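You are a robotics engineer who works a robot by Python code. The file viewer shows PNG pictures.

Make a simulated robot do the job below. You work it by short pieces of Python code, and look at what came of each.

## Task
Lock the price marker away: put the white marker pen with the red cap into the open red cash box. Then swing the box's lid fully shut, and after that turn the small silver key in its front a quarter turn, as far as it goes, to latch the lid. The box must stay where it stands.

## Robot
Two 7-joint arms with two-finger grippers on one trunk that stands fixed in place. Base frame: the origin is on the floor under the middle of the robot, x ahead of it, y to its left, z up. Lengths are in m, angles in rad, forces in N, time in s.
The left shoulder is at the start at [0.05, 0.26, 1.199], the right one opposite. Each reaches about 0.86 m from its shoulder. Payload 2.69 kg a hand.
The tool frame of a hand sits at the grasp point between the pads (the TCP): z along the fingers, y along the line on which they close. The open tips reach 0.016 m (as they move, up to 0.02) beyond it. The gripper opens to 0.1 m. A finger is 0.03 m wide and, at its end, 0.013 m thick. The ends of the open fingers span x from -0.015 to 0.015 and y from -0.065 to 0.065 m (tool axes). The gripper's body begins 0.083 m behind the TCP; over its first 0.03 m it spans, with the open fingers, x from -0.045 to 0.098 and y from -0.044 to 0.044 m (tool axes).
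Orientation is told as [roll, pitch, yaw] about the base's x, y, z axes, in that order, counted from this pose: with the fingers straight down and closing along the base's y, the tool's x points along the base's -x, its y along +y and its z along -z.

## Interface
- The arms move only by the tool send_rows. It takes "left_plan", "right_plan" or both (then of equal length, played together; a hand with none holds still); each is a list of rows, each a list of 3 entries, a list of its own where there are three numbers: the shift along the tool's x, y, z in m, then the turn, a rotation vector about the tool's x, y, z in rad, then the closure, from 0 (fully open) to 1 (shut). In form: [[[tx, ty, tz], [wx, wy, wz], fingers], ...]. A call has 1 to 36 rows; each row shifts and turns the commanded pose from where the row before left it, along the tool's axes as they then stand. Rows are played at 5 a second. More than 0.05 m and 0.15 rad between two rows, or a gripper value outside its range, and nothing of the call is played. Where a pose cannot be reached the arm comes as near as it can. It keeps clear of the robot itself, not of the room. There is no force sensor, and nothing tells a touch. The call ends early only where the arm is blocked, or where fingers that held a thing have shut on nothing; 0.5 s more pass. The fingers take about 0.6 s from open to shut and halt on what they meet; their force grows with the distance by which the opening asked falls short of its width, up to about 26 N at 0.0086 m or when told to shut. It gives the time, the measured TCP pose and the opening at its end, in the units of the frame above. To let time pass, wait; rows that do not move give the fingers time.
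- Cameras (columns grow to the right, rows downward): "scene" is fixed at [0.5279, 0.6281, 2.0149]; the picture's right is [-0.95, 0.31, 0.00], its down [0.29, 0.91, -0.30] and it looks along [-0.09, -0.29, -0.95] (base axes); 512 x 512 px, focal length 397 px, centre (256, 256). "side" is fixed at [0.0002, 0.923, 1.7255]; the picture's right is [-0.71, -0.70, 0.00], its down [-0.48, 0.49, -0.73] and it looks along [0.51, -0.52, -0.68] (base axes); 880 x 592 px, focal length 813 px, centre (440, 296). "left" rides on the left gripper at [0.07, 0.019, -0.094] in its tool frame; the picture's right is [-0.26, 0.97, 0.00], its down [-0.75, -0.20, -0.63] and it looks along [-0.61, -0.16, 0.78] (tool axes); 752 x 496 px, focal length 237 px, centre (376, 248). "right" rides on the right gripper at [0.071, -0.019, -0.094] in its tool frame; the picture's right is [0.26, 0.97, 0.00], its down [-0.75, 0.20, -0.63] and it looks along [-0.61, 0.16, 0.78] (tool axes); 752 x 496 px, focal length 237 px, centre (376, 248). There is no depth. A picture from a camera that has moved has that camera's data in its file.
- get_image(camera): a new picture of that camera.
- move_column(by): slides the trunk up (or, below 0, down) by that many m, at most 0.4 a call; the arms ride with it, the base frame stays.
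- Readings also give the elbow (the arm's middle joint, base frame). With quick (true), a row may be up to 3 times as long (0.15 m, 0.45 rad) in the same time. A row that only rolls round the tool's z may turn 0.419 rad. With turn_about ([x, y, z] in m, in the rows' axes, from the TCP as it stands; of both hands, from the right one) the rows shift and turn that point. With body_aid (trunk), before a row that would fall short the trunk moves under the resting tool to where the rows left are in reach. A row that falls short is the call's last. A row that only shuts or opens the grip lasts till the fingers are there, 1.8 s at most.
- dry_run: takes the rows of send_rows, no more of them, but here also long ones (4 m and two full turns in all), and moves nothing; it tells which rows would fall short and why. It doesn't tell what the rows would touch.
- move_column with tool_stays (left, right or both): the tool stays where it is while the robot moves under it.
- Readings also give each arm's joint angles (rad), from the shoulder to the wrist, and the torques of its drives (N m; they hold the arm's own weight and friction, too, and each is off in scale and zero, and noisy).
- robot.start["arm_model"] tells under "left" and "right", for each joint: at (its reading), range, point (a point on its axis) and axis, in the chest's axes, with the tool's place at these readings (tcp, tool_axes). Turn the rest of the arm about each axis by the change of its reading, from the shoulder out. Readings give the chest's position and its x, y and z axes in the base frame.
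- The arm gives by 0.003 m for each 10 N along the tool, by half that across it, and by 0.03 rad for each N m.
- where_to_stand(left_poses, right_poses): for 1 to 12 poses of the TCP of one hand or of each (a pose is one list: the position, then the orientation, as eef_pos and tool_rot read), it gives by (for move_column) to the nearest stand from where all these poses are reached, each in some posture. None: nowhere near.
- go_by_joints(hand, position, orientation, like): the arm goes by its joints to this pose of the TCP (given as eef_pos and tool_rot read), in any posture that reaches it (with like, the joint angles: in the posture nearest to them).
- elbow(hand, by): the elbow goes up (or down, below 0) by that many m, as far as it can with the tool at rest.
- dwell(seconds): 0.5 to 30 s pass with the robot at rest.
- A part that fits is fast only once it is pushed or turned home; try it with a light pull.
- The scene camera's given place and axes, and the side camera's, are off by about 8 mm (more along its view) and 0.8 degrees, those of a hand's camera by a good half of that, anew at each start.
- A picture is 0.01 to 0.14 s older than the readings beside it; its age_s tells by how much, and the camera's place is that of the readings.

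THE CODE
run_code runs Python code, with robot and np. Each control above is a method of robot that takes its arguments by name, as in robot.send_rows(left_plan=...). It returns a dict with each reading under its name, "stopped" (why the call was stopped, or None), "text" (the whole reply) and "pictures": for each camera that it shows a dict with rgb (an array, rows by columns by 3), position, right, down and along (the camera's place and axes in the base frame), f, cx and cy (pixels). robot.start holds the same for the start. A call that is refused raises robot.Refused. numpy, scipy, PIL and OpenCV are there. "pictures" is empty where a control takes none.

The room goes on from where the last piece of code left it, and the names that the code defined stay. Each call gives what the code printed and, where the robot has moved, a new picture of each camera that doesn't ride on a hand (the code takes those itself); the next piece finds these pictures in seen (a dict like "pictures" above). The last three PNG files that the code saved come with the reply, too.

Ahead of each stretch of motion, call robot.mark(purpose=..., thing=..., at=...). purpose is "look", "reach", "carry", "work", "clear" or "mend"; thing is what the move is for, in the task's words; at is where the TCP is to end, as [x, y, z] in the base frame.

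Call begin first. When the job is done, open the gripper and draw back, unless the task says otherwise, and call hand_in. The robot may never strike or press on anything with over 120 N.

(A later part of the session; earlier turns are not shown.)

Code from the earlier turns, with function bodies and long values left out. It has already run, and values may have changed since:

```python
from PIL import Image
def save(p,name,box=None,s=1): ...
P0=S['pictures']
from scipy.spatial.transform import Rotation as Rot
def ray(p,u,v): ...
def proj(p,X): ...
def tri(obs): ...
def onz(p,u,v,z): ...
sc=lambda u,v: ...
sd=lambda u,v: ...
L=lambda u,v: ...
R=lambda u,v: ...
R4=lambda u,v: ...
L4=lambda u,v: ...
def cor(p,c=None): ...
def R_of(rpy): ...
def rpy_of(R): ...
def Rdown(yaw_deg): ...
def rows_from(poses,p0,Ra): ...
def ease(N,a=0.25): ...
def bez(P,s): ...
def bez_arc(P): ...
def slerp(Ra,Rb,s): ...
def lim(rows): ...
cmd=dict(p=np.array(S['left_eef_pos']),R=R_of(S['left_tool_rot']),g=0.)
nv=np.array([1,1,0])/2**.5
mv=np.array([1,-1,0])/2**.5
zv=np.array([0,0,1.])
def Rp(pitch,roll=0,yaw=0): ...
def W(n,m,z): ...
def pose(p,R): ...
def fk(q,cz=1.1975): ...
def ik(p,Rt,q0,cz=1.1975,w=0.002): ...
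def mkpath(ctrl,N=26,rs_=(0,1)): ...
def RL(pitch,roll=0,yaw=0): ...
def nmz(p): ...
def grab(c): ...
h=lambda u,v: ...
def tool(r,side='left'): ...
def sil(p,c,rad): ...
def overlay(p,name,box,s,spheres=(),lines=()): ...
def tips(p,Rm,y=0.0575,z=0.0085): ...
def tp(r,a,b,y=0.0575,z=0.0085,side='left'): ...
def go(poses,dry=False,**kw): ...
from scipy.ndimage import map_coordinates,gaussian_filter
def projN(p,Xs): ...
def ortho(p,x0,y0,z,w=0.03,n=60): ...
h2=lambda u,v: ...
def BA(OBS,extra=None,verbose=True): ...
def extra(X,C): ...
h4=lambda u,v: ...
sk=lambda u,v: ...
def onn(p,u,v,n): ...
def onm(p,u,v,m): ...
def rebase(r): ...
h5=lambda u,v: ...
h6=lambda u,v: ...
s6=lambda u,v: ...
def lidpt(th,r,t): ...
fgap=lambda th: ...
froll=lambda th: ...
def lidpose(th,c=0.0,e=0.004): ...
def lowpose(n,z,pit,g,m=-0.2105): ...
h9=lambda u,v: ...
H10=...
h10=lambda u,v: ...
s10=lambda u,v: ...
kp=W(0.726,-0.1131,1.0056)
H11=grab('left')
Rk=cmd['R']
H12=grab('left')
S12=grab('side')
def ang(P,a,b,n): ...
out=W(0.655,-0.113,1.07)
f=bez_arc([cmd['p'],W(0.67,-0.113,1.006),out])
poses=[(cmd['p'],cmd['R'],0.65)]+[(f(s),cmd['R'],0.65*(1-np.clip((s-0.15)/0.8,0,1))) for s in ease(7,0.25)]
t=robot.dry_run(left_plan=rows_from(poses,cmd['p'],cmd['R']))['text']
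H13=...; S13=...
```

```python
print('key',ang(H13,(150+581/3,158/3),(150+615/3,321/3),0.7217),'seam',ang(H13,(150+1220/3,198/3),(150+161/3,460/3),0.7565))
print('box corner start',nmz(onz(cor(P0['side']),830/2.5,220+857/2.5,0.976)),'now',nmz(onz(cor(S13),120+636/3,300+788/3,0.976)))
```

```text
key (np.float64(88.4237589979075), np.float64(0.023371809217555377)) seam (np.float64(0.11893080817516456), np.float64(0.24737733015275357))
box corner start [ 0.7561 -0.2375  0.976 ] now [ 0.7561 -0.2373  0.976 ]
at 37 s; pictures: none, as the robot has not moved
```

```python
def rect(P,n,w=0.016,N=640):
    ms,zs=np.meshgrid(np.linspace(-0.113-w,-0.113+w,N),np.linspace(1.006+w,1.006-w,N))
    u,v=projN(cor(P),nv*n+ms[...,None]*mv+zs[...,None]*zv)
    return np.stack([map_coordinates(np.asarray(P['rgb'])[...,c].astype(float),[v-.5,u-.5],order=3) for c in range(3)],-1).clip(0,255).astype(np.uint8)
im=np.hstack([rect(H12,0.7217),rect(H13,0.7217)]);im[::4,::40]=[0,255,255]
Image.fromarray(im).save('a.png')
```

```text
at 37 s; pictures: a.png
```

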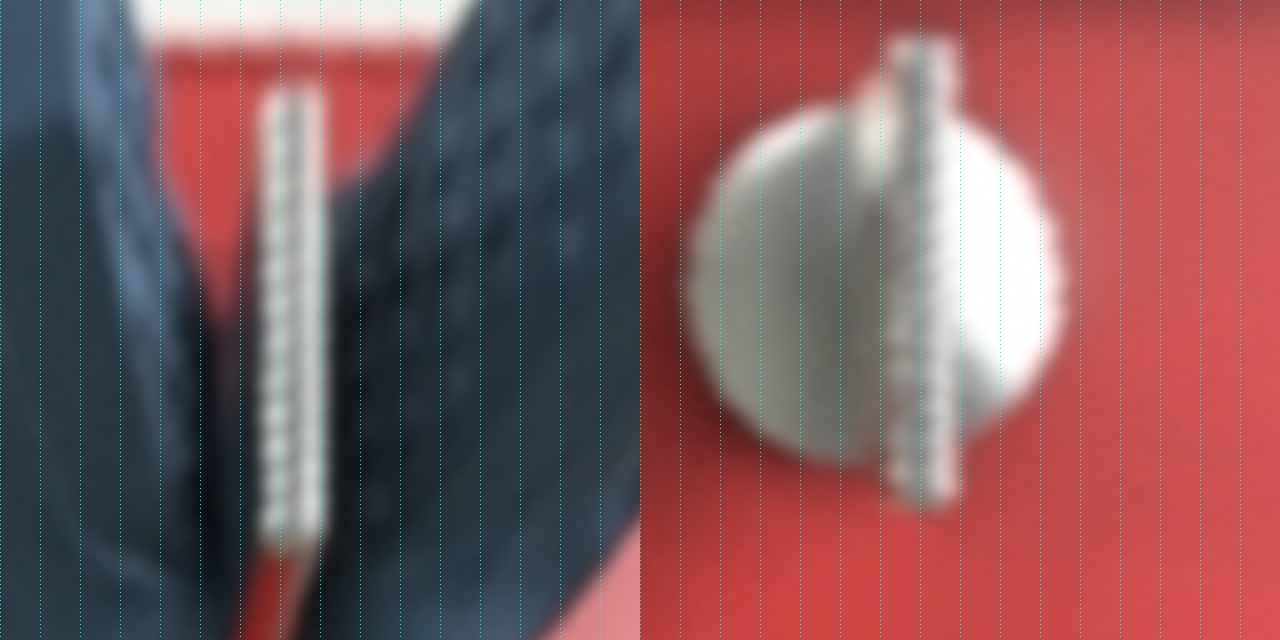

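Request:
hand_in()

```text
Handed in.
```

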